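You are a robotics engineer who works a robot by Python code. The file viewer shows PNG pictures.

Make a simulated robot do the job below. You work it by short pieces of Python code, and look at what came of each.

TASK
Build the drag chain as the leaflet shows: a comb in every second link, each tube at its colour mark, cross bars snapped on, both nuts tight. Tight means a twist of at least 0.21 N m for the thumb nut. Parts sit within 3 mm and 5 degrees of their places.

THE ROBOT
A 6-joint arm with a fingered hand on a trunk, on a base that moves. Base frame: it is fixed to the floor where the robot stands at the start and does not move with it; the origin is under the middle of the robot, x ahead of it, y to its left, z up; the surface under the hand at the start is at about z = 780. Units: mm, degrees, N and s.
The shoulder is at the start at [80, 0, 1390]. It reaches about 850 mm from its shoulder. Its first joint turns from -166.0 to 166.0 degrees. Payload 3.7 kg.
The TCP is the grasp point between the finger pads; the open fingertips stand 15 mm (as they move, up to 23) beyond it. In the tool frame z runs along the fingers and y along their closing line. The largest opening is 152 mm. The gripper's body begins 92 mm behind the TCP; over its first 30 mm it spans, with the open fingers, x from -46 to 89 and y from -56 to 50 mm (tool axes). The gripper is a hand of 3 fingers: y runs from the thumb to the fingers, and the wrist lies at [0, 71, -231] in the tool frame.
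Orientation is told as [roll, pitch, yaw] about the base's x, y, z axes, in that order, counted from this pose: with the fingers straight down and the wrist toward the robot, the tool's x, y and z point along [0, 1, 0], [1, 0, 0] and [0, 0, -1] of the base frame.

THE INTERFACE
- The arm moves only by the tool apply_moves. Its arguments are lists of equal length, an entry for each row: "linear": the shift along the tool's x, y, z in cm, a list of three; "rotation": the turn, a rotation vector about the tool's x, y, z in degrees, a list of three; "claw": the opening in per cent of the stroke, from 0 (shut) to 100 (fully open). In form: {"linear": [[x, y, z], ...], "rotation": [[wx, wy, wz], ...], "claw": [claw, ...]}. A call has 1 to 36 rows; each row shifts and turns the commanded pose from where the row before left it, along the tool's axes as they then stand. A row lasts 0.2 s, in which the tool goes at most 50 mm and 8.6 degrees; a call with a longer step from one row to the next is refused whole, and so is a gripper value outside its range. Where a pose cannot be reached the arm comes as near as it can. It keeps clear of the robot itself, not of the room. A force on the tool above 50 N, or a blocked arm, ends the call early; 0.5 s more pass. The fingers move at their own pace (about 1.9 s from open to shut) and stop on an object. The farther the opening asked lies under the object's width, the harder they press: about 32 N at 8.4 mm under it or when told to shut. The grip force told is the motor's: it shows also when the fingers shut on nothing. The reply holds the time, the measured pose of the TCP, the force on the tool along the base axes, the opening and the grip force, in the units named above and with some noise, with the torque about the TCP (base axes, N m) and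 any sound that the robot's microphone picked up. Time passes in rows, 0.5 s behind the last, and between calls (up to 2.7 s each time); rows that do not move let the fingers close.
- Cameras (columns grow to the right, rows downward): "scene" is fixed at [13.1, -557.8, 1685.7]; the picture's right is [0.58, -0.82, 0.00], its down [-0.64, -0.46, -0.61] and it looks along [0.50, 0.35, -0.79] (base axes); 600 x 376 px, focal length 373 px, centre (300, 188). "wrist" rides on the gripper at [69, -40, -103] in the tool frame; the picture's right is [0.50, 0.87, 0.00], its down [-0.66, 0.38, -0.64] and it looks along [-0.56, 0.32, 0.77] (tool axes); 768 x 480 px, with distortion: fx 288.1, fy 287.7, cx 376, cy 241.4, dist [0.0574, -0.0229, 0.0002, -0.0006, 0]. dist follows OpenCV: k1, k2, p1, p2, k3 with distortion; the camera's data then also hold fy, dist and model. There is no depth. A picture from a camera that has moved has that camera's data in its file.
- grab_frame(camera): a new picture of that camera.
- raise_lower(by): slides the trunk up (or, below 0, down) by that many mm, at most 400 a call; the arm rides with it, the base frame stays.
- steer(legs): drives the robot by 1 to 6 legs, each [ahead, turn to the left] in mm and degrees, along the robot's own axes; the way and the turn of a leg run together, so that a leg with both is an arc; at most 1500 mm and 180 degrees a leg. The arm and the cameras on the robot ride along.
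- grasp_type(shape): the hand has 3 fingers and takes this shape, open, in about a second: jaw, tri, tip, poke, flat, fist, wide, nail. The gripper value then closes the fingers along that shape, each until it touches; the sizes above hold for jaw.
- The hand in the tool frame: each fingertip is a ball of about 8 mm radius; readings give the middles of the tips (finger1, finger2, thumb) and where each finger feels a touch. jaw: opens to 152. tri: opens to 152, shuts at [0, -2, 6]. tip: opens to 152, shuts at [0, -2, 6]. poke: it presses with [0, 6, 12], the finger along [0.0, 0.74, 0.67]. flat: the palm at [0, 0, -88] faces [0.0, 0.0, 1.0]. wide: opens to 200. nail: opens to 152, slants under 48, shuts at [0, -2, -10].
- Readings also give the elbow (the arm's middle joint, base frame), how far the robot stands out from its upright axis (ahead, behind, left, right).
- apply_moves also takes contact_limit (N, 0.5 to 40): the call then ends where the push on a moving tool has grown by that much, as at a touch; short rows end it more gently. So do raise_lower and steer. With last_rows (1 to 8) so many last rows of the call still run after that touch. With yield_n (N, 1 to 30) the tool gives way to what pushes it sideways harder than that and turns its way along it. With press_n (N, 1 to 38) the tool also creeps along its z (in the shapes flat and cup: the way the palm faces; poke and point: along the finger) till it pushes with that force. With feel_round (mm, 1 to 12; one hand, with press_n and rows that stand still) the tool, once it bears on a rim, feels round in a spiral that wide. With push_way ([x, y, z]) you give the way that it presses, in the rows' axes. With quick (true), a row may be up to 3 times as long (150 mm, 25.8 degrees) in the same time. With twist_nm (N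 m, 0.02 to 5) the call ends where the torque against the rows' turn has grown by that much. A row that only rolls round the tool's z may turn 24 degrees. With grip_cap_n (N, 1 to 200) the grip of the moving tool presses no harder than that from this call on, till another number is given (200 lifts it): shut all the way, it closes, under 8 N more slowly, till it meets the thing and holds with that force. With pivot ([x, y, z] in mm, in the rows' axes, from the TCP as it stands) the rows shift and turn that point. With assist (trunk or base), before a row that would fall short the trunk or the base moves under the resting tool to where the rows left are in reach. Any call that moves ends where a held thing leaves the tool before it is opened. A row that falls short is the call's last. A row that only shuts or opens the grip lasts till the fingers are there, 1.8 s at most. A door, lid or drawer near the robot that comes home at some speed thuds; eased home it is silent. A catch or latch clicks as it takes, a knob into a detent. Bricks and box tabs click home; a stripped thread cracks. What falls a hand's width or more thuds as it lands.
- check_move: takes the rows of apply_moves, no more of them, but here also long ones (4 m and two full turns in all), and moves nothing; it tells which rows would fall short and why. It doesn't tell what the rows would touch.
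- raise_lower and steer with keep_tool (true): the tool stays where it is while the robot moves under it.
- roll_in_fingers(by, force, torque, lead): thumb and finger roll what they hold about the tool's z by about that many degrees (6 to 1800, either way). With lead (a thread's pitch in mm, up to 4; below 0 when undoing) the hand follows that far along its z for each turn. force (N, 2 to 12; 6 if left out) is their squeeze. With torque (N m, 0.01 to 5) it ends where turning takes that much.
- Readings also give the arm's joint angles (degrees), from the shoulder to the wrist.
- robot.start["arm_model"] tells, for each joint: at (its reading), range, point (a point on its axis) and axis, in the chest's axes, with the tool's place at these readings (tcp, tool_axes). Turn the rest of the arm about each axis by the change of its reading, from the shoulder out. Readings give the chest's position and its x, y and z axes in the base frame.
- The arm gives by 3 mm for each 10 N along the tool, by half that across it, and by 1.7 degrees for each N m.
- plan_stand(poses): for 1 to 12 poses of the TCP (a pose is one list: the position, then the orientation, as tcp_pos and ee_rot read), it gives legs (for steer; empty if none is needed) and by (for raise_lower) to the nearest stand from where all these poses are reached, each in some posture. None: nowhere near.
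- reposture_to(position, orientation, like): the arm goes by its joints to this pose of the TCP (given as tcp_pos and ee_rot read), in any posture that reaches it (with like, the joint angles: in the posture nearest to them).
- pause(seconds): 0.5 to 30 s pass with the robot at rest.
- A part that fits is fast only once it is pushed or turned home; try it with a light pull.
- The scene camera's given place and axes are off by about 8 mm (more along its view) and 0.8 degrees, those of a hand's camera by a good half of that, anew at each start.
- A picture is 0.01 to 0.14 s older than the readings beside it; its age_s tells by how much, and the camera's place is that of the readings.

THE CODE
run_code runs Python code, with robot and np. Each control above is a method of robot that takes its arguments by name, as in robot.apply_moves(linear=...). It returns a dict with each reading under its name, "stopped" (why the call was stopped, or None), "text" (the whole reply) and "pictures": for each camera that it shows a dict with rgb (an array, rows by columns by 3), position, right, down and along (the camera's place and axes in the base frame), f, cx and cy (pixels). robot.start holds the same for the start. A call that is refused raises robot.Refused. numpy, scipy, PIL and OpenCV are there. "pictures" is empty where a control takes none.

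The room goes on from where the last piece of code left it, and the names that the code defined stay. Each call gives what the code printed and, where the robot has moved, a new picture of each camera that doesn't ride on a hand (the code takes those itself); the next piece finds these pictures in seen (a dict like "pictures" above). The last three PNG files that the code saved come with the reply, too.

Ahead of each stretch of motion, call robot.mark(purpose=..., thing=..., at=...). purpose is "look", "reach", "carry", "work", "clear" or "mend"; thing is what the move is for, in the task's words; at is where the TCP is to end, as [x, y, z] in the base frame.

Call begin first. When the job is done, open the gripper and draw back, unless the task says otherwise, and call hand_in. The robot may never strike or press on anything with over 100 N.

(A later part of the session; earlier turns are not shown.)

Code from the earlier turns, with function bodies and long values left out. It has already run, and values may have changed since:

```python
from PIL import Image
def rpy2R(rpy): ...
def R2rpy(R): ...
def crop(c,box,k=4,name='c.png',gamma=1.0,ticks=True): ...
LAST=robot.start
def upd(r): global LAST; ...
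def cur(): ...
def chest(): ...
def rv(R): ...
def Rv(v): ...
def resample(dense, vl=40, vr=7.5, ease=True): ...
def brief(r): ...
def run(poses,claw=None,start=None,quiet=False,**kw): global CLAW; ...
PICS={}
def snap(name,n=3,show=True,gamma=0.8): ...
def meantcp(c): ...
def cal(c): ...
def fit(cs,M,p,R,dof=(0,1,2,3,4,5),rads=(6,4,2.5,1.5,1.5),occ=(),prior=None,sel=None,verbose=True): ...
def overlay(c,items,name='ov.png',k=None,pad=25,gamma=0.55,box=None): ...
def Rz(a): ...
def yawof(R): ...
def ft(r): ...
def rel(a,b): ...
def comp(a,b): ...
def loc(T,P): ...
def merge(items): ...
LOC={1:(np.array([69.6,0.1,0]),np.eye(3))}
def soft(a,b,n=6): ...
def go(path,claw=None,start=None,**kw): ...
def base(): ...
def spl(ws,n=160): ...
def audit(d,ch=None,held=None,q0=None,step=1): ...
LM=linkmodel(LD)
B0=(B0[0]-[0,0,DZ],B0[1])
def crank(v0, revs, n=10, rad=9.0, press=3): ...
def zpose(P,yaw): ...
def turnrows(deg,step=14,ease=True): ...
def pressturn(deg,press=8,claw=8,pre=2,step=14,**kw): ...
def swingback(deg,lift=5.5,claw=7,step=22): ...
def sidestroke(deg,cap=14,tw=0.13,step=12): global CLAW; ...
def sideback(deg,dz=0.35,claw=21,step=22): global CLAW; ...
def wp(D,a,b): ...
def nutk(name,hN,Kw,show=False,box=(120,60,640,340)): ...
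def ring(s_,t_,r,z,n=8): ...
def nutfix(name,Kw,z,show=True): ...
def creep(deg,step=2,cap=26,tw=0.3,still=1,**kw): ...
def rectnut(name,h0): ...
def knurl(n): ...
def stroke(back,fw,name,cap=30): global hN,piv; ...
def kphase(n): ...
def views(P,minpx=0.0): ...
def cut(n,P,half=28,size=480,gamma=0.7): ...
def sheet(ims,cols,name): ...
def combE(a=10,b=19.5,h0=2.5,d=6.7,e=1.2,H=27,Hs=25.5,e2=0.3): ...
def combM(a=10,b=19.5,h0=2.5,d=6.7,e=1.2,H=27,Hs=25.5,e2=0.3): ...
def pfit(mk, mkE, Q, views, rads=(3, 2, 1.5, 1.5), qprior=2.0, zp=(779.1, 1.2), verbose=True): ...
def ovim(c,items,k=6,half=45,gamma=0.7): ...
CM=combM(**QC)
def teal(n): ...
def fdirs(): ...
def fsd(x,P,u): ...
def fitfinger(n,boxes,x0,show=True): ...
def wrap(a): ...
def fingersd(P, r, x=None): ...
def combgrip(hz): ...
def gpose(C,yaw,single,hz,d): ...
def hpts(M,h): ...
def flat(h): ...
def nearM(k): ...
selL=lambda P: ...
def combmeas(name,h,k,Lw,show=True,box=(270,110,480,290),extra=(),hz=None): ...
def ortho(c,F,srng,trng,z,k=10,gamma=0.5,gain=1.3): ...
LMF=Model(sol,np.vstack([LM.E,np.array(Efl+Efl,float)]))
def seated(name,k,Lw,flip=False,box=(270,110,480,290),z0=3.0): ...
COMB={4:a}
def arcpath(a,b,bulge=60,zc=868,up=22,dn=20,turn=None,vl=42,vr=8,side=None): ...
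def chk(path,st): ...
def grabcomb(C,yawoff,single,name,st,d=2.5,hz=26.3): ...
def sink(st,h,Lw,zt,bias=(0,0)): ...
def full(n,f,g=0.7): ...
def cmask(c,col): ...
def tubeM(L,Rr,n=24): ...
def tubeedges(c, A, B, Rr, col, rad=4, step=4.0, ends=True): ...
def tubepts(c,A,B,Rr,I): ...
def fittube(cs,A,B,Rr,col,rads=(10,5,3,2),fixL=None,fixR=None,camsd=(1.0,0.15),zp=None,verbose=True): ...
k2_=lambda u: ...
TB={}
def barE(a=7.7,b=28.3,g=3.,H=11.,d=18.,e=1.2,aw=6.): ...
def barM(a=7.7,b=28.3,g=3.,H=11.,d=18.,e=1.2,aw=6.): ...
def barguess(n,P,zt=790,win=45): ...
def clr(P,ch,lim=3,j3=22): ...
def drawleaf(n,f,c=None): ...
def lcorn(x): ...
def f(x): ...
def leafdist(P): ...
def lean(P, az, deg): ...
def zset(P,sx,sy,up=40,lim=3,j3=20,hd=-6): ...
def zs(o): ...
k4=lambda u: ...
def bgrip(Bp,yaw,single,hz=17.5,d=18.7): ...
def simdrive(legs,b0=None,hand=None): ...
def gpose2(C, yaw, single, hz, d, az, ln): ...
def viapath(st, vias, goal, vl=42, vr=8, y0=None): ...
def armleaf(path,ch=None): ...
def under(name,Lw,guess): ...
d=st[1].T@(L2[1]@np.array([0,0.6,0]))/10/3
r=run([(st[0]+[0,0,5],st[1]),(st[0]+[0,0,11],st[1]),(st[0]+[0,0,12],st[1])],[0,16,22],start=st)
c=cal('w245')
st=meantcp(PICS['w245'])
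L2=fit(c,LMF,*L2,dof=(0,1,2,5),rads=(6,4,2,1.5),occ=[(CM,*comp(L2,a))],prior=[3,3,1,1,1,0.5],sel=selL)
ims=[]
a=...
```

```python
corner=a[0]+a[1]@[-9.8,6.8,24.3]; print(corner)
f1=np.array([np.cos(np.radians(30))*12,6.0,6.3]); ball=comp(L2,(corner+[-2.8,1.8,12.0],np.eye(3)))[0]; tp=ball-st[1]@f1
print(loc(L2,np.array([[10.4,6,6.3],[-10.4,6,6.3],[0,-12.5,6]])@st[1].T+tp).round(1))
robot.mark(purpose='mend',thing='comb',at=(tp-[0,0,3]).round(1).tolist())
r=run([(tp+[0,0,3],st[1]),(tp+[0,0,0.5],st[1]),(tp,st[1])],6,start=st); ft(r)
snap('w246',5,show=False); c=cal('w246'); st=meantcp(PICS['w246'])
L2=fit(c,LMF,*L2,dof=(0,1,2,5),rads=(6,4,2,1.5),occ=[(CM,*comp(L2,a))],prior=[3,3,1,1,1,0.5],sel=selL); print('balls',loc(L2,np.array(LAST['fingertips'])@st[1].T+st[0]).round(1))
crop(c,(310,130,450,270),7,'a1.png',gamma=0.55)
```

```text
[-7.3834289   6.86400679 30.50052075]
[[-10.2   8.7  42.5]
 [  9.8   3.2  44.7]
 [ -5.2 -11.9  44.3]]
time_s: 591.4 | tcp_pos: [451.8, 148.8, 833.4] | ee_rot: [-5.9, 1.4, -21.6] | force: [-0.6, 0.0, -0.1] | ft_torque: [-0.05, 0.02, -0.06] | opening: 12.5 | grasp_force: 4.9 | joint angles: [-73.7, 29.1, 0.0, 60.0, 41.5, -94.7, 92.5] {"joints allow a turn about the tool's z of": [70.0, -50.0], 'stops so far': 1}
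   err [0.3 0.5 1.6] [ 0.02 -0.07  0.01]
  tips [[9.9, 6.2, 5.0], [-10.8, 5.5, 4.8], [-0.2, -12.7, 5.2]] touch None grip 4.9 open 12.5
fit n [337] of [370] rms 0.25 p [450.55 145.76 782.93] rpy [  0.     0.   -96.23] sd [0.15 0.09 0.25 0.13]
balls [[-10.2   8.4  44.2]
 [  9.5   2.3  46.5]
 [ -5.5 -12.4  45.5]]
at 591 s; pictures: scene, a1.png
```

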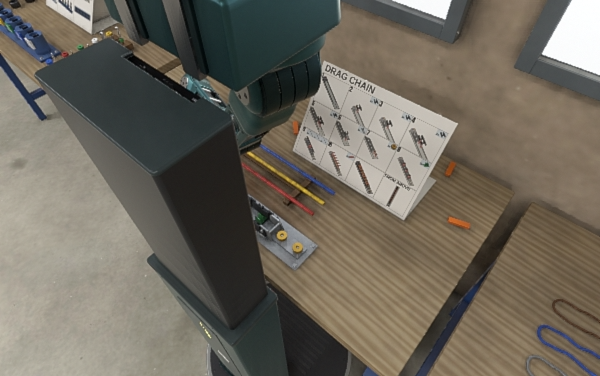

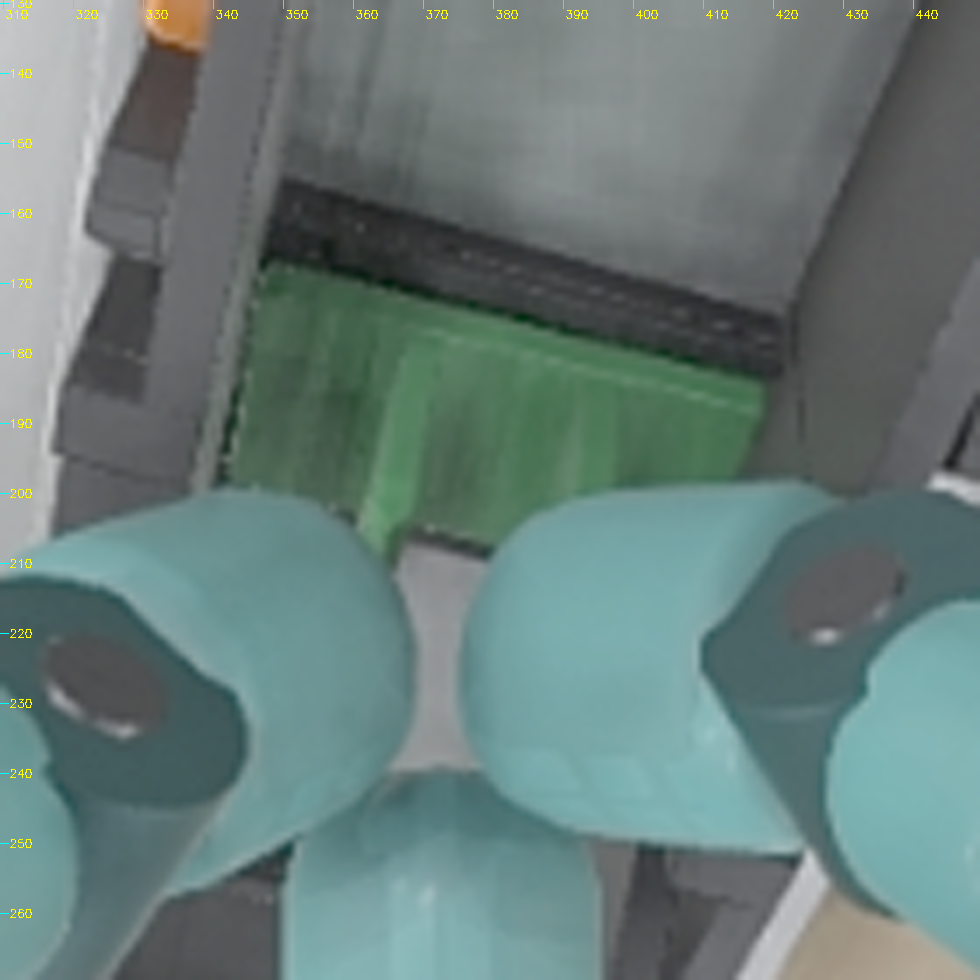

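```python
dn=(st[1].T@[0,0,-0.22]).tolist()
r=upd(robot.apply_moves(linear=[dn]*4,rotation=[[0,0,0]]*4,claw=[6]*4,contact_limit=1.5)); brief(r); ft(r)
st,L2,a2=under('w247',L2,a); print('balls',loc(L2,np.array(LAST['fingertips'])@st[1].T+st[0]).round(1))
```

```text
time_s: 592.6 | tcp_pos: [451.2, 148.5, 829.4] | ee_rot: [-5.9, 1.4, -21.6] | force: [-0.5, 0.0, 1.9] | ft_torque: [0.04, 0.0, -0.01] | opening: 8.8 | grasp_force: 0.0 | joint angles: [-73.7, 29.4, 0.0, 58.5, 41.4, -93.7, 91.6] {'stopped': "stopped in row 4: the force on the tool changed by as much as was asked; the commanded pose now lies on the row's line, as far along as the tool got", 'touch': [[9.4, 6.0, 15.2], None, None], "joints allow a turn about the tool's z of": [70.0, -40.0], 'stops so far': 1, 'stopped in row 4': "the force on the tool changed by as much as was asked; the commanded pose now lies on the row's line, as far along as the tool got"}
  tips [[11.4, 5.4, 5.0], [-10.1, 5.7, 6.0], [-0.3, -13.1, 5.8]] touch [[9.4, 6.0, 15.2], None, None] grip 0.0 open 8.8
fit n [355] of [376] rms 0.26 p [451.04 145.69 783.31] rpy [  0.     0.   -96.19] sd [0.15 0.09 0.24 0.12]
tcp [-2.91 -0.06 45.01]
fit n [85] of [93] rms 0.26 p [451.02 146.8  788.59] rpy [ -0.82   1.96 -94.29] sd [1.07 0.23 0.79 1.2  5.92 1.09]
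[-1.1  -0.14  5.29] [-0.9  1.9  1.9]
corners [[-10.24, -19.65, 5.9], [-11.54, 18.72, 5.35], [9.33, -19.0, 5.23], [8.04, 19.37, 4.68]]
balls [[-11.9   7.9  38.7]
 [  8.9   2.5  40. ]
 [ -5.6 -13.1  39.6]]
at 593 s; pictures: scene, ov.png, a2.png
```

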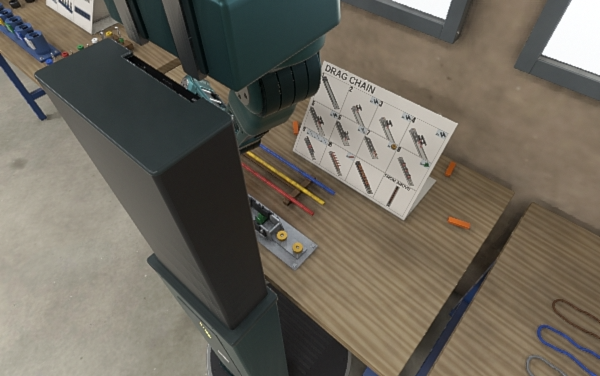

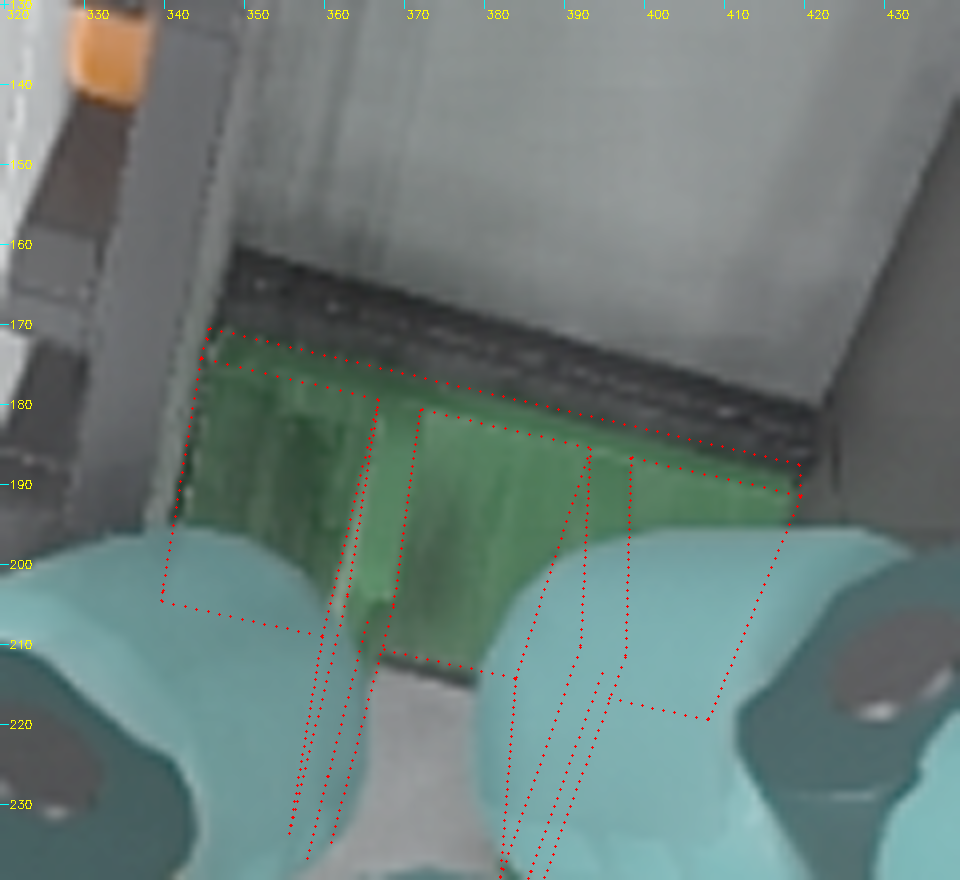

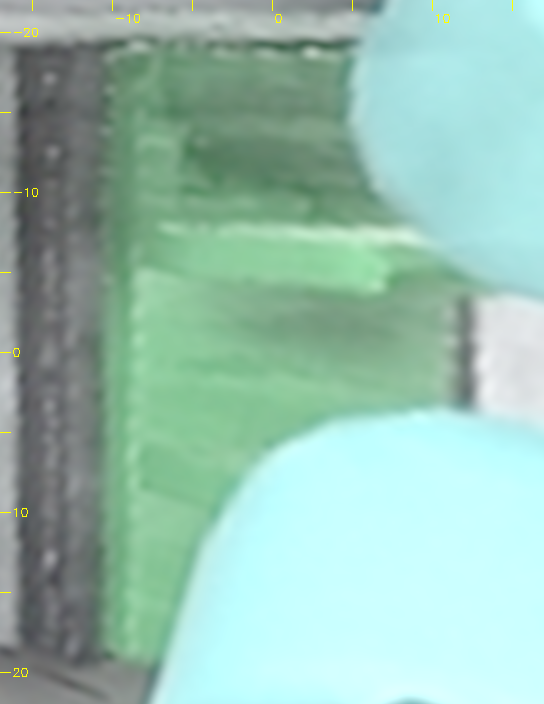

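```python
st=cur(); robot.mark(purpose='clear',thing='comb',at=(st[0]+[0,0,22]).round(1).tolist())
r=run([(st[0]+[0,0,5],st[1]),(st[0]+[0,0,15],st[1]),(st[0]+[0,0,22],st[1])],[6,16,24],start=st)
snap('w248',5,show=False); c=cal('w248'); st=meantcp(PICS['w248'])
L2=fit(c,LMF,*L2,dof=(0,1,2,5),rads=(6,4,2,1.5),occ=[(CM,*comp(L2,a))],prior=[3,3,1,1,1,0.5],sel=selL); print('tcp',rel(L2,st)[0].round(2))
ims=[]
for g in ((np.array([0.,0,3.5]),Rv([0,0,1.0])),(np.array([-0.5,0,5.0]),Rv([0,7,1.5]))):
    C_=fit(c,CM,*comp(L2,g),rads=(2,1.5,1.2),occ=[(LM,*L2)],prior=[3,2,0.8,3,8,4]); a_=rel(L2,C_); print(a_[0].round(2),rv(a_[1]).round(1))
    overlay(c,[(CM,*C_)],'/tmp/_o.png',k=7,gamma=0.55,box=(325,105,435,215)); ims.append(np.array(Image.open('/tmp/_o.png')))
Image.fromarray(np.hstack(ims)).save('a1.png'); Image.fromarray(ortho(c,L2,(-17,17),(-22,22),5.5,k=16,gamma=0.5,gain=1.5)).save('a2.png'); full('w248','a3.png')
```

```text
time_s: 593.7 | tcp_pos: [452.0, 147.0, 850.3] | ee_rot: [-6.1, 1.5, -21.6] | force: [-0.8, 0.4, 0.1] | ft_torque: [0.01, 0.02, 0.0] | opening: 35.3 | grasp_force: 0.0 | joint angles: [-73.6, 28.5, 0.0, 64.7, 41.8, -97.8, 95.2] {"joints allow a turn about the tool's z of": [70.0, -70.0], 'stops so far': 1}
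   err [ 0.8 -1.5 -1.1] [-0.15  0.17  0.01]
fit n [416] of [444] rms 0.28 p [451.49 145.29 783.54] rpy [  0.     0.   -96.22] sd [0.15 0.08 0.28 0.13]
tcp [-2.09  0.26 66.39]
fit n [237] of [263] rms 0.24 p [451.65 145.27 787.27] rpy [ -0.35  -0.44 -94.63] sd [0.45 0.14 0.66 0.42 1.49 0.48]
[-0.    0.16  3.73] [-0.3 -0.4  1.6]
fit n [269] of [289] rms 0.26 p [451.66 146.11 788.68] rpy [ -0.18   1.02 -94.32] sd [0.48 0.14 0.67 0.4  1.49 0.46]
[-0.84  0.08  5.14] [-0.2  1.   1.9]
at 594 s; pictures: scene, a1.png, a2.png, a3.png
```

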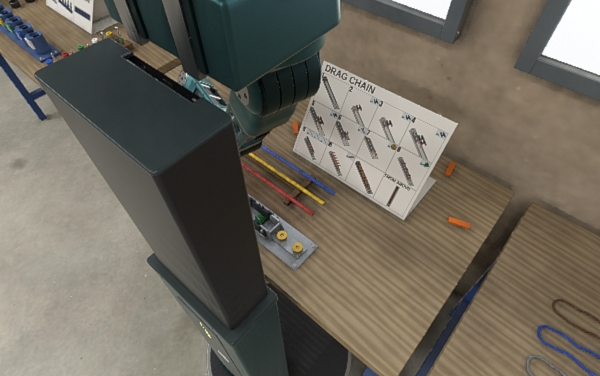

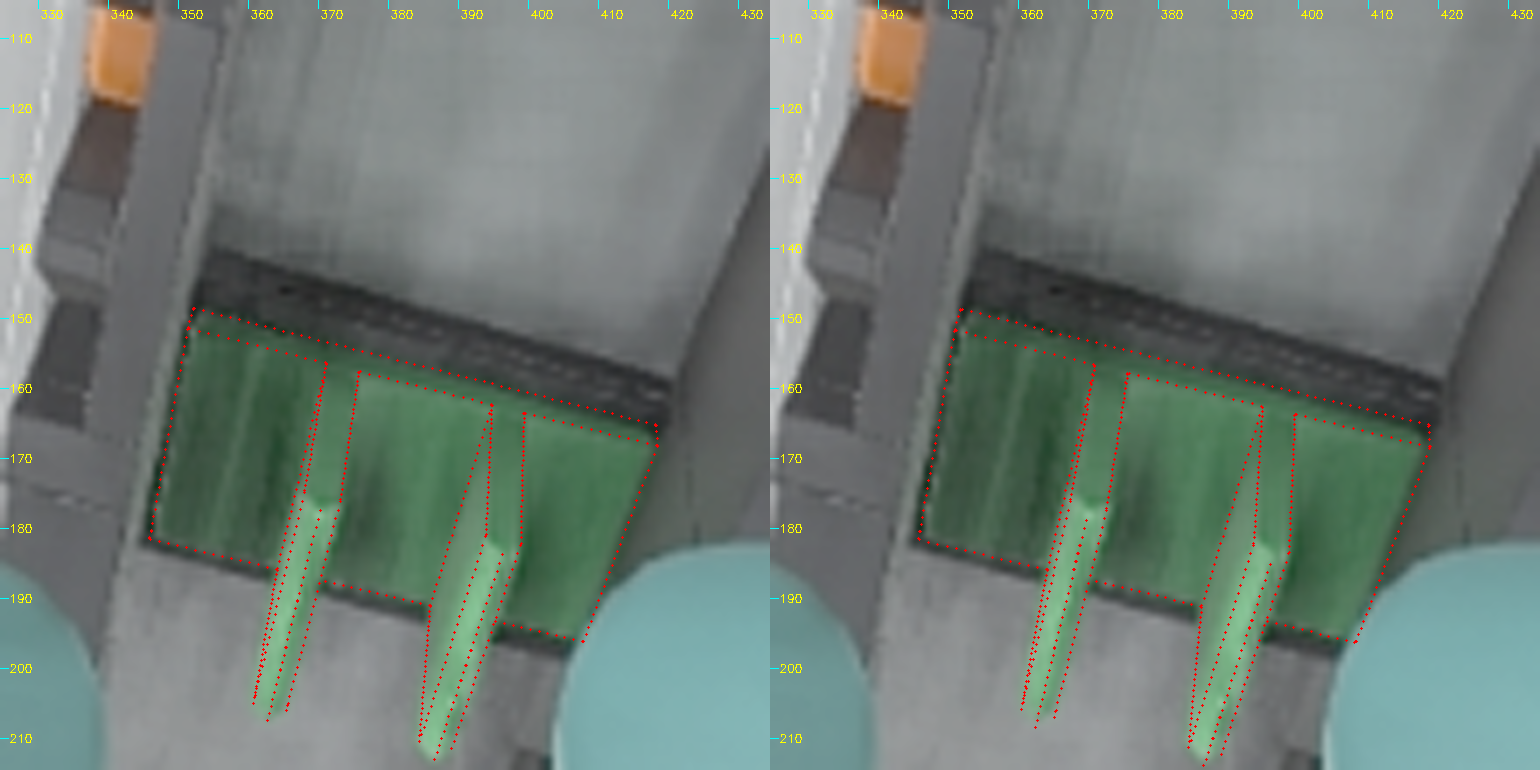

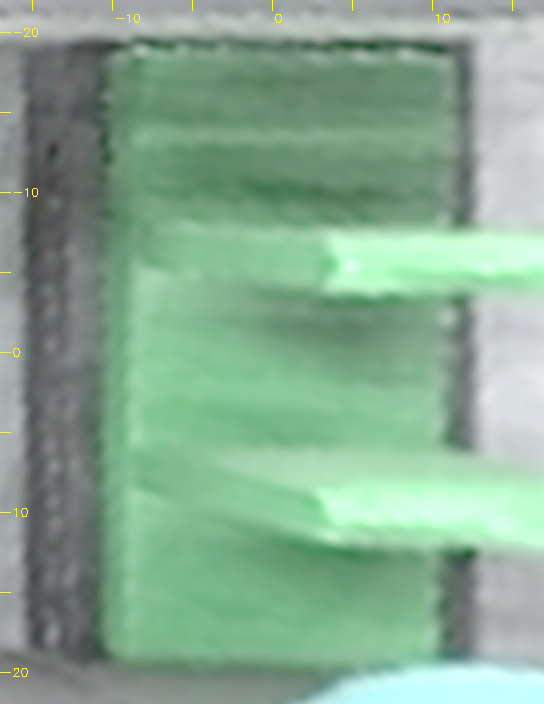

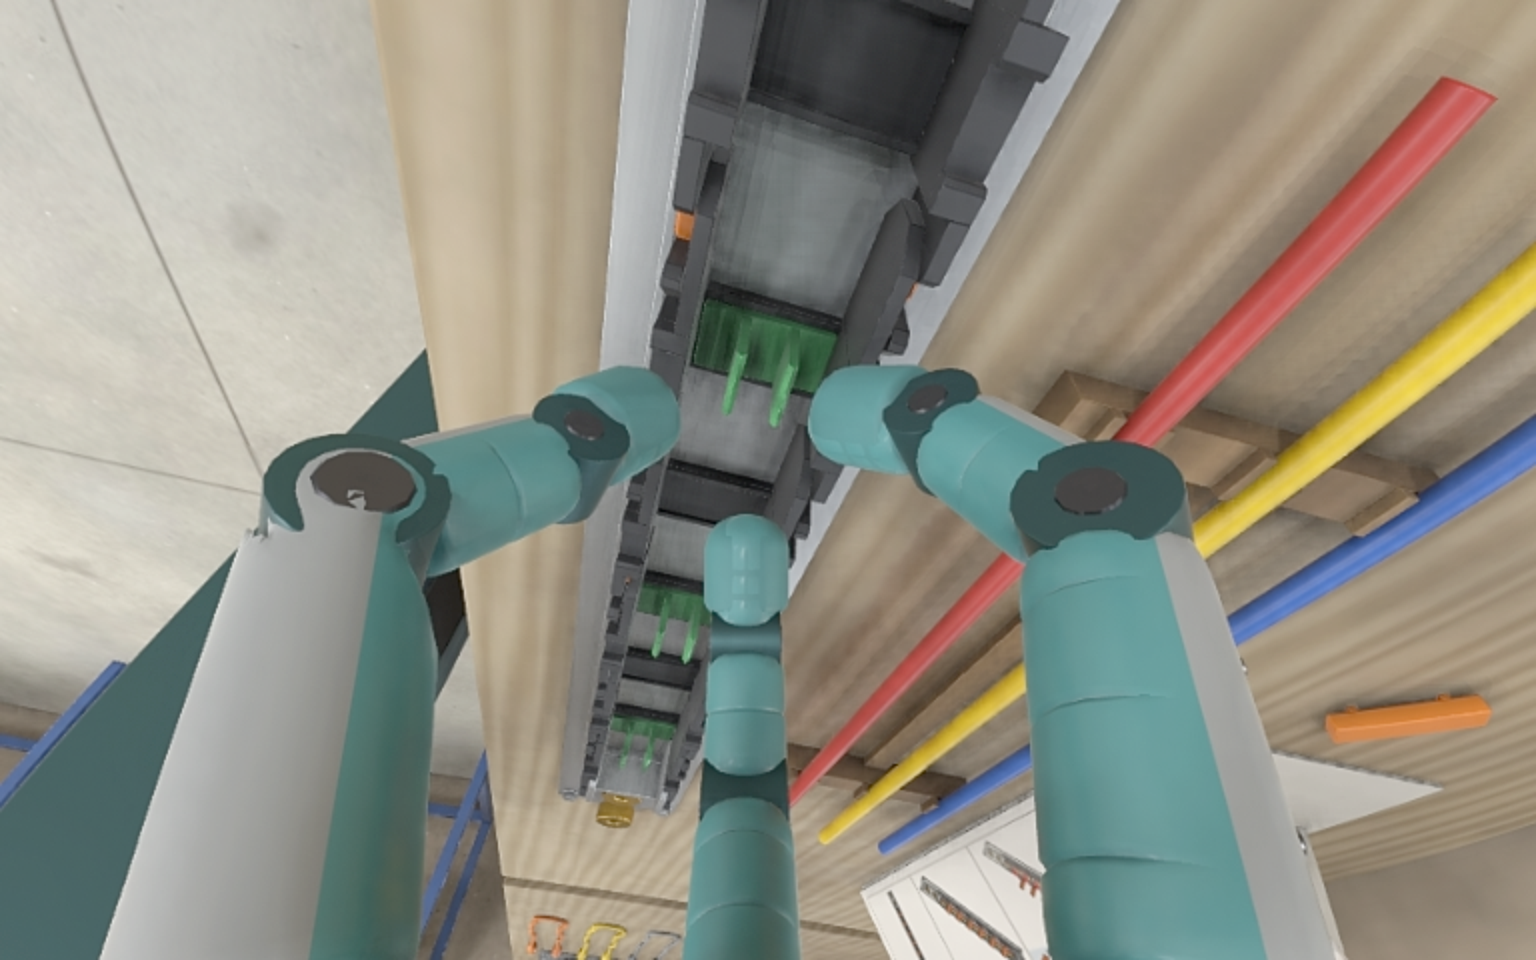

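```python
COMB[2]=a_
vs=['w235','w241','w245','w248']
TB2={}
for col in TB:
    TB2[col]=fittube([cal(n) for n in vs],TB[col][0],TB[col][1],4.8,col,rads=(6,4,2.5,2),fixL=484.5,fixR=4.8,zp=(799.0,1.0))
CH=merge([(LMF,*LOC[k]) for k in (1,2,3,4,5,6)])
for n in vs: Bn=fit(cal(n),CH,*B0,dof=(0,1,2,5),rads=(5,3,2,1.5),prior=[6,6,2,1,1,1])
P=comp(B0,(np.array([-15,0,20.]),np.eye(3)))[0]; print(views(P)[:16])
sheet([cut(n,P,60,480,0.6) for n in ['w13','w10','w9','w19','w214','w27']],3,'c1.png')
```

```text
red [569.3 230.  799. ] [ 516.8 -251.6  798.9] R 4.78 L 484.5 yaw -96.22 n [(149, 5, 5), (119, 5, 4), (162, 2, 0), (177, 5, 0)] rms 0.25
yel [613.6 225.5 800.9] [ 564.5 -256.5  798.9] R 4.8 L 484.5 yaw -95.81 n [(107, 3, 0), (113, 0, 0), (133, 0, 4), (148, 0, 4)] rms 0.38
blu [660.2 183.9 799.4] [ 624.2 -299.1  790.3] R 4.72 L 484.5 yaw -94.25 n [(120, 0, 0), (146, 0, 4), (111, 0, 5), (119, 0, 5)] rms 0.64
fit n [2551] of [2666] rms 0.31 p [466.78 285.19 782.2 ] rpy [  0.     0.   -96.25] sd [0.04 0.07 0.08 0.02]
fit n [2480] of [2564] rms 0.3 p [465.9  283.88 781.99] rpy [  0.     0.   -96.18] sd [0.04 0.07 0.07 0.02]
fit n [2292] of [2364] rms 0.31 p [465.58 284.27 781.44] rpy [  0.     0.   -96.18] sd [0.06 0.07 0.08 0.02]
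fit n [2399] of [2483] rms 0.31 p [466.29 283.58 783.16] rpy [  0.     0.   -96.19] sd [0.06 0.07 0.09 0.02]
[(183, 'w13', [342.0, 322.0]), (184, 'w12', [339.0, 321.0]), (184, 'w14', [341.0, 322.0]), (184, 'w16', [341.0, 319.0]), (184, 'w17', [341.0, 318.0]), (185, 'w11', [338.0, 323.0]), (186, 'w15', [341.0, 316.0]), (186, 'w18', [342.0, 318.0]), (202, 'w221', [474.0, 352.0]), (202, 'w221g', [474.0, 352.0]), (210, 'w10', [346.0, 278.0]), (219, 'w19', [346.0, 261.0]), (224, 'w9', [349.0, 262.0]), (225, 'w220', [456.0, 303.0]), (257, 'w70', [741.0, 283.0]), (260, 'w68', [734.0, 275.0])]
at 594 s; pictures: c1.png
```

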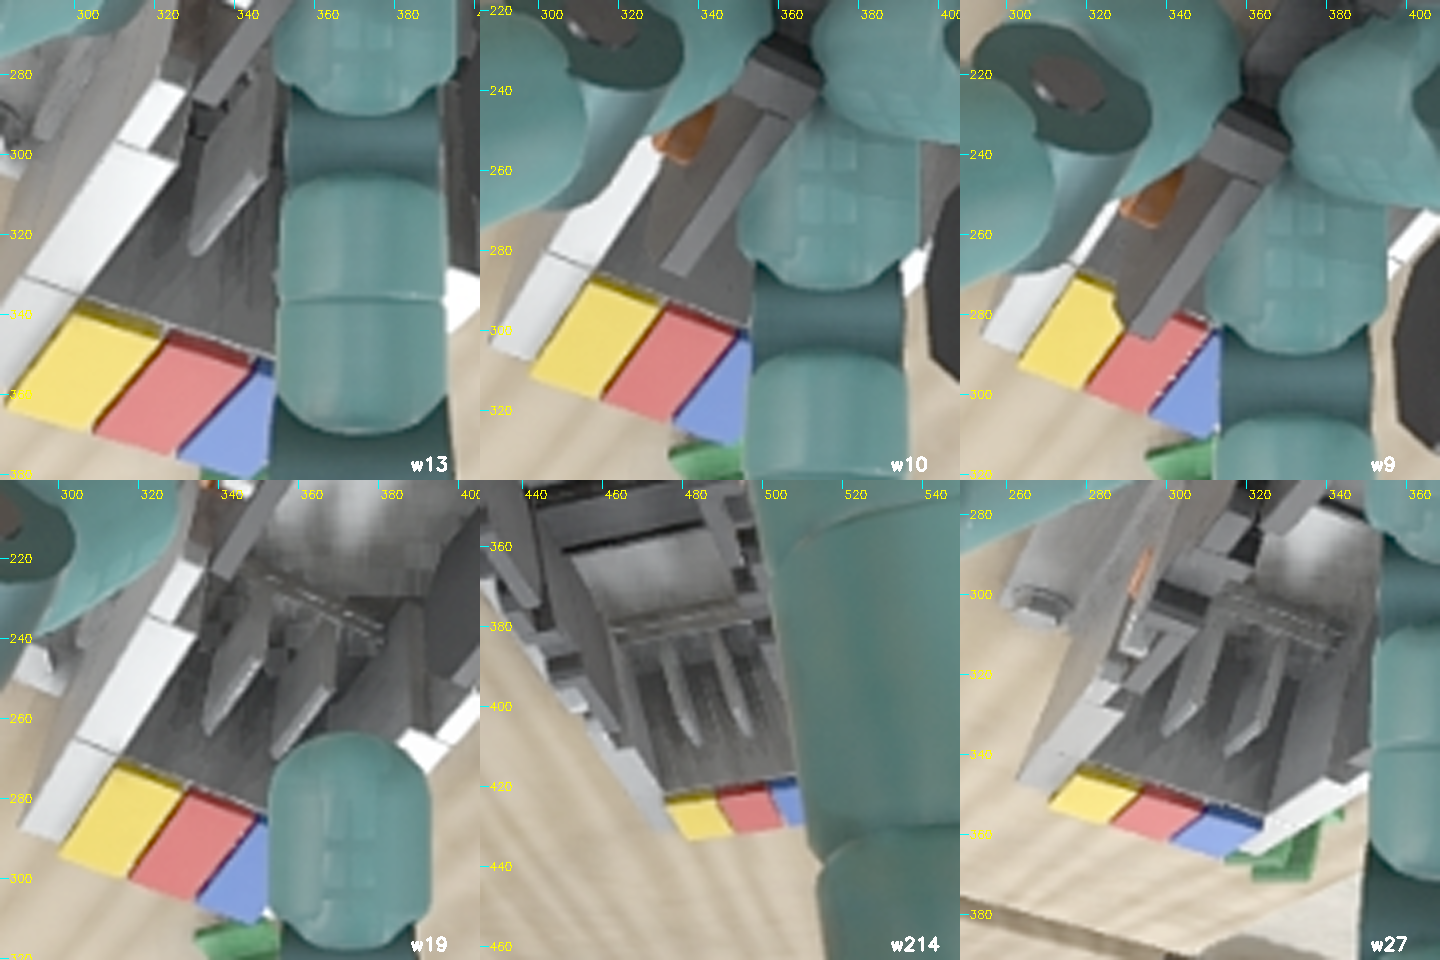

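```python
BF=(np.array([466.1,284.2,782.3]),Rz(-96.2))
vs=['w210','w214','w64','w231','w10','w43','w6','w83','w235','w248']
for col in TB: TB2[col]=fittube([cal(n) for n in vs],TB[col][0],TB[col][1],4.8,col,rads=(5,3,2),fixL=484.5,fixR=4.8,zp=(799.0,0.5))
def tframe(T):
    A,B=T[:2]; u=(B-A)/np.linalg.norm(B-A); t=np.cross([0,0,1.],u); t/=np.linalg.norm(t); return (A+B)/2,np.c_[u,t,np.cross(u,t)]
def tgrip(T,dt=-4.5,dz=7.0): 
    F=tframe(T); return F[0]+F[1]@[0,dt,0]+[0,0,dz],rpy2R([0,0,yawof(F[1])+30])
G=tgrip(TB2['yel']); hov=(G[0]+[0,0,34]-tframe(TB2['yel'])[1][:,1]*2.5,G[1]); print(G[0],R2rpy(G[1]),clr(G,chest()))
path=resample(spl([st,(np.array([520,70,856.]),st[1]@Rv(rv(st[1].T@hov[1])*0.55)),hov]),40,7.5); x,y=path[-2],path[-1]; path=path[:-1]+[(x[0]+(y[0]-x[0])*f,x[1]@Rv(rv(x[1].T@y[1])*f)) for f in (0.75,1)]
Q=audit([st]+path)
robot.mark(purpose='reach',thing='yellow tube',at=G[0].round(1).tolist())
r=go(path,24,start=st)
snap('w249',4)
```

```text
red [570.3 231.5 798.9] [ 516.  -249.9  799.1] R 4.8 L 484.5 yaw -96.44 n [(150, 0, 5), (116, 0, 0), (37, 0, 3), (59, 0, 0), (27, 5, 0), (114, 0, 0), (63, 0, 5), (100, 0, 5), (150, 5, 5), (178, 0, 0)] rms 0.43
yel [617.8 226.4 798.9] [ 563.3 -255.   799.2] R 4.83 L 484.5 yaw -96.45 n [(162, 0, 5), (109, 5, 0), (38, 0, 5), (55, 0, 0), (13, 5, 0), (113, 0, 0), (181, 0, 5), (87, 0, 0), (106, 3, 0), (146, 0, 4)] rms 0.55
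blu [666.3 220.3 798.9] [ 612.4 -261.2  799. ] R 4.72 L 484.5 yaw -96.39 n [(151, 0, 0), (64, 5, 0), (35, 0, 5), (0, 0, 0), (0, 0, 0), (121, 0, 0), (144, 0, 0), (97, 0, 0), (115, 0, 0), (102, 0, 3)] rms 0.55
[586.05380467 -13.8099029  806.01852859] [  0.           0.         -66.45426354] (145, 72, 383, 'R', 104)
q min [-74.   5.  65.  39. -98.  95.] max [-44.  28.  99.  42. -91. 110.] jump 7.5 leaf 91.0 wall 385.0 low [829, 830, 834, 836, 837, 835, 831, 825, 823, 822]
time_s: 595.9 | tcp_pos: [581.6, -12.7, 838.9] | ee_rot: [-0.1, 0.0, -66.6] | force: [-0.4, -0.7, -0.4] | ft_torque: [0.03, -0.02, -0.03] | opening: 36.0 | grasp_force: 0.0 | joint angles: [-44.6, 4.7, 0.0, 98.8, 38.6, -91.1, 110.0] {"joints allow a turn about the tool's z of": [50.0, -40.0], 'stops so far': 1}
   err [-2.   0.8 -1.1] [-0.04  0.09 -0.15]
at 596 s; pictures: scene, w249.png
```

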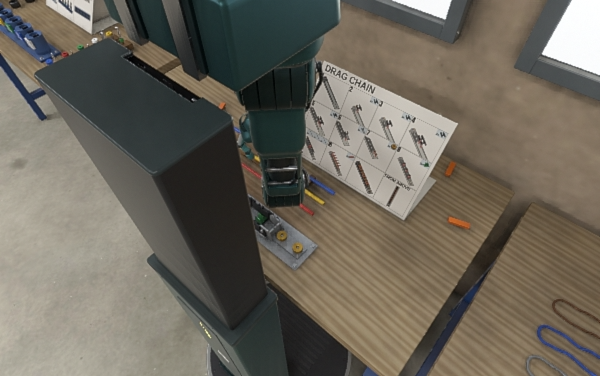

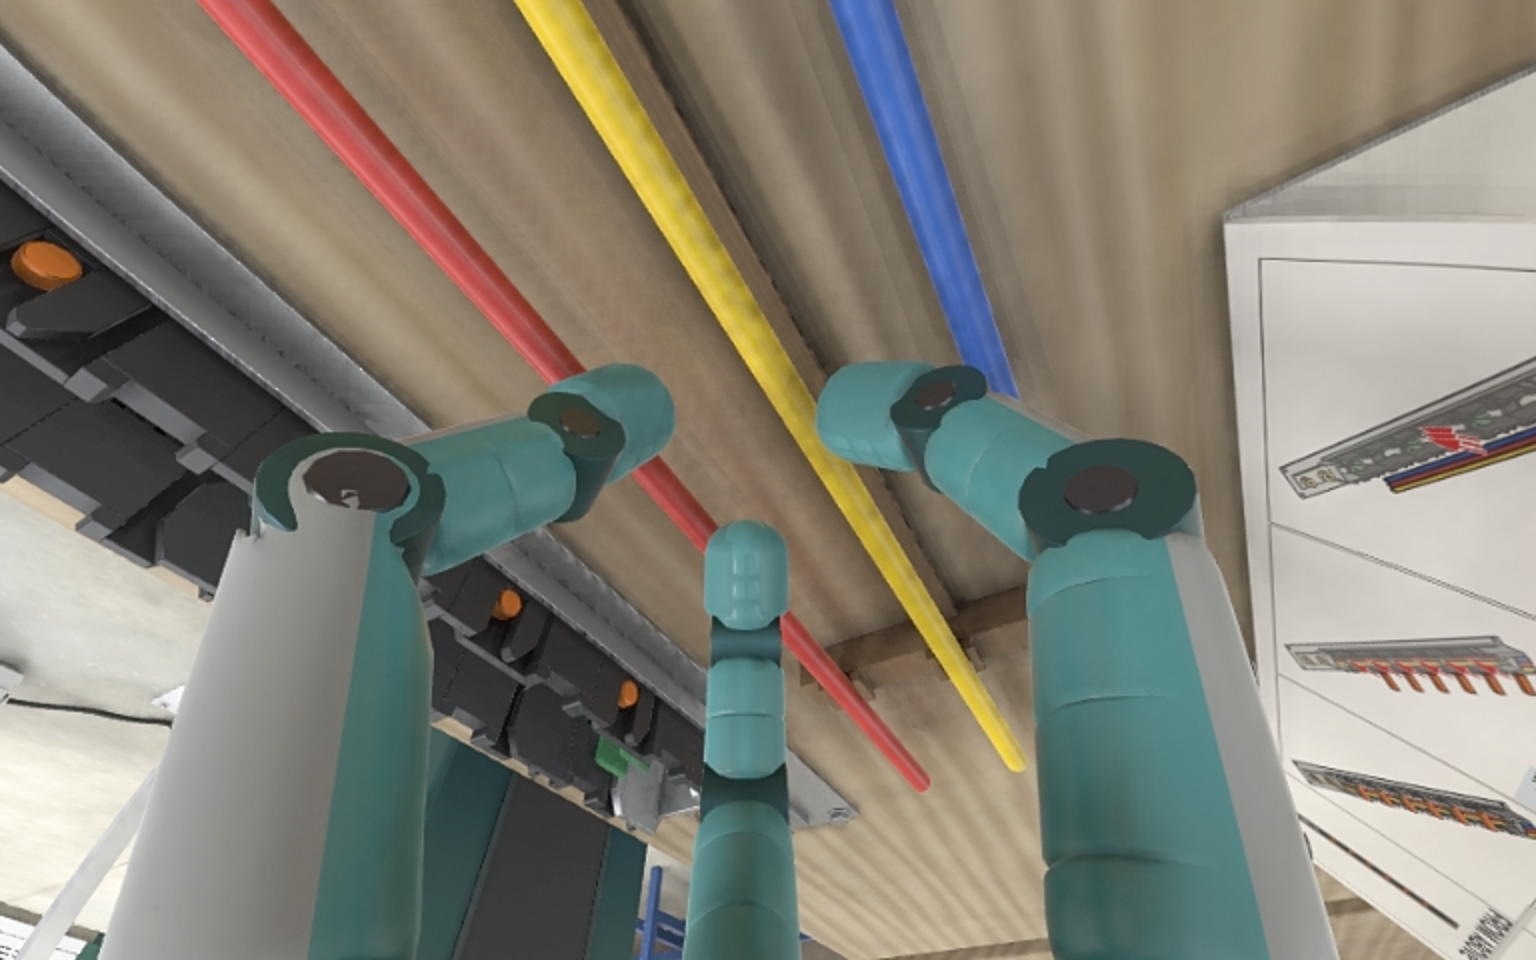

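```python
import inspect
full('w249','a.png')
```

```text
at 596 s; pictures: a.png
```

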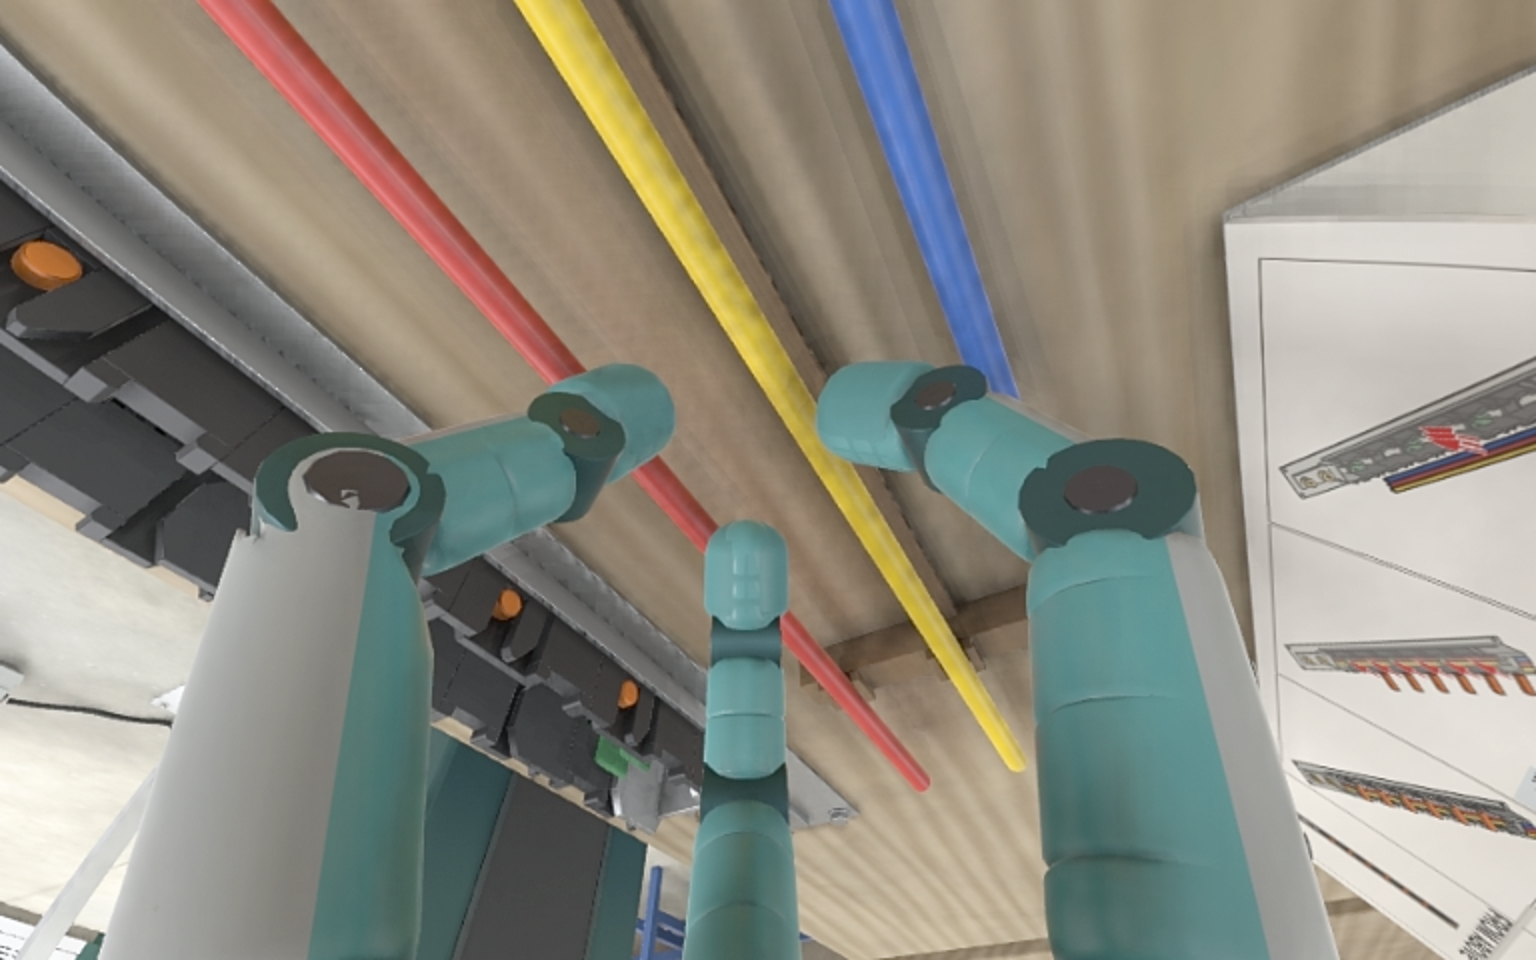

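```python
print(list(PICS)[-12:])
print(TB2)
for n in list(PICS)[-6:]:
    if 'tcp' in PICS[n]: print(n,PICS[n]['tcp'][0].round(1),R2rpy(PICS[n]['tcp'][1]).round(1))
c=cal('w249')
for col in ('yel','red','blu'):
    A,B=TB2[col][:2]
    fittube([c],A,B,4.8,col,fixL=484.5,fixR=4.8,zp=(799,0.5),camsd=(0.01,0.01))
print(LAST['text'])
Image.fromarray(seen['scene']['rgb']).resize((1500,940),Image.BICUBIC).save('sc.png') if 'scene' in seen else None
```

```text
['w238', 'w239', 'w240', 'w241', 'w242', 'w243', 'w244', 'w245', 'w246', 'w247', 'w248', 'w249']
{'red': (array([570.28514826, 231.53648138, 798.91276322]), array([ 515.98565156, -249.88217589,  799.12260668]), np.float64(4.801178310046614)), 'yel': (array([617.75428305, 226.37819381, 798.86578247]), array([ 563.29628342, -255.00969012,  799.1712747 ]), np.float64(4.83442923612473)), 'blu': (array([666.25012669, 220.28212528, 798.86842233]), array([ 612.35852009, -261.22683935,  798.98024425]), np.float64(4.721441992911761))}
w244 [453.8 145.4 828.4] [ -6.    1.5 -21.5]
w245 [454.2 144.9 836.6] [ -5.9   1.4 -21.6]
w246 [451.8 148.8 833.4] [ -5.9   1.4 -21.6]
w247 [451.2 148.5 829.4] [ -5.9   1.4 -21.6]
w248 [452.  147.  850.3] [ -6.1   1.5 -21.6]
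w249 [581.6 -12.7 838.9] [ -0.1   0.  -66.6]
yel [617.7 228.9 799.2] [ 562.5 -252.4  799.1] R 4.95 L 484.5 yaw -96.54 n [(155, 0, 5)] rms 0.48
red [570.4 233.2 799.1] [ 514.7 -248.1  799. ] R 4.81 L 484.5 yaw -96.6 n [(131, 0, 5)] rms 0.22
blu [664.1 220.5 799. ] [ 609.7 -260.9  799. ] R 4.8 L 484.5 yaw -96.45 n [(42, 0, 0)] rms 0.25
time_s: 595.9
tcp_pos: [581.6, -12.7, 838.9]
ee_rot: [-0.1, 0.0, -66.6]
force: [-0.4, -0.7, -0.4]
ft_torque: [0.03, -0.02, -0.03]
opening: 36.0
grasp_force: 0.0
shape: tip
fingertips: [[23.0, 13.3, 6.3], [-22.4, 12.9, 5.9], [0.8, -26.9, 6.7]]
joint angles: [-44.6, 4.7, 0.0, 98.8, 38.6, -91.1, 110.0]
elbow: [402.6, -241.8, 1045.0]
joints allow a turn about the tool's z of: [50.0, -40.0]
trunk travel left (down, up): [-741.0, 99.0]
robot x, y, heading: [275.8, -267.6, -6.5]
stands out: [372.0, 268.0, 387.0, 304.0]
chest position: [275.8, -270.0, 1380.8]
chest axes: [[0.9938, -0.1109, 0.0], [0.1109, 0.9938, -0.0001], [0.0, 0.0001, 1.0]]
stops so far: 1
at 596 s; pictures: sc.png
```

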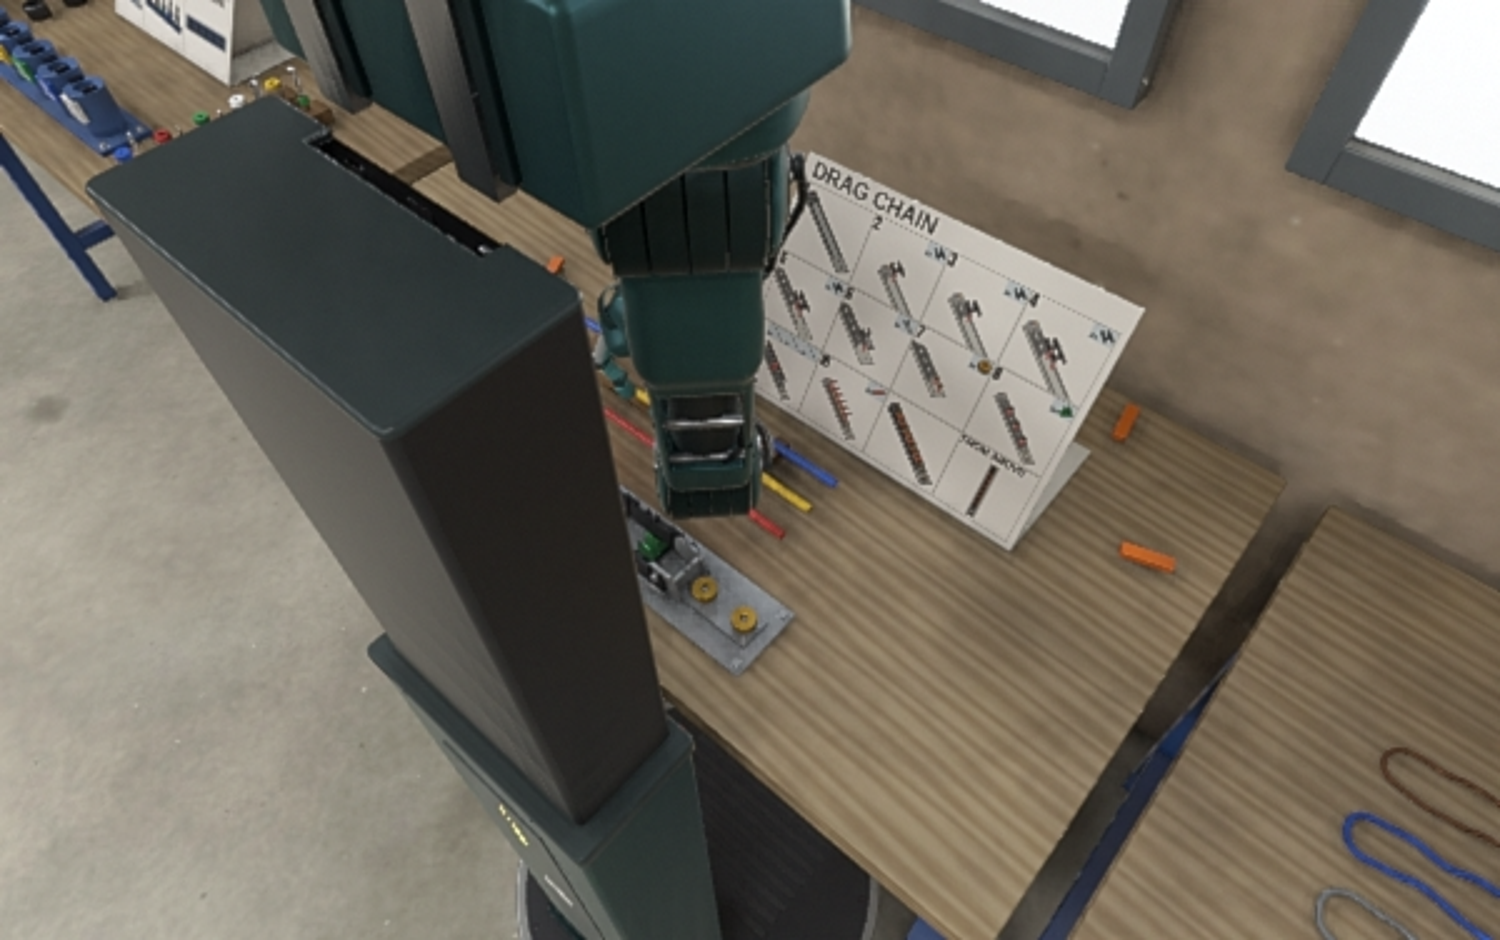

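```python
TY=(np.array([617.6,227.9,799.0]),np.array([562.7,-253.4,799.1]),4.8)
G=tgrip(TY,dt=-4.3,dz=6.5); Ft=tframe(TY); print(G[0],R2rpy(G[1]))
robot.mark(purpose='reach',thing='yellow tube',at=G[0].round(1).tolist())
G1=(G[0]-Ft[1][:,1]*1.5,G[1])
st=cur()
path=soft(st,G1,5)
r=run(path,[24,24,23,22,21],start=st,contact_limit=5); ft(r)
snap('w250',show=True)
```

```text
[585.87770375 -12.26267595 805.55      ] [  0.           0.         -66.50737907]
time_s: 597.7 | tcp_pos: [585.2, -11.9, 806.4] | ee_rot: [-0.2, 0.0, -66.5] | force: [0.2, 0.0, 0.2] | ft_torque: [-0.01, 0.01, -0.02] | opening: 32.3 | grasp_force: 0.0 | joint angles: [-44.3, 5.1, 0.0, 91.0, 38.8, -85.5, 105.1] {"joints allow a turn about the tool's z of": [50.0, -50.0], 'stops so far': 1}
   err [0.8 0.2 0.9] [-0.08  0.18  0.01]
  tips [[21.2, 11.7, 5.8], [-21.6, 12.0, 6.4], [-0.2, -25.2, 5.4]] touch None grip 0.0 open 32.3
at 598 s; pictures: scene, w250.png
```

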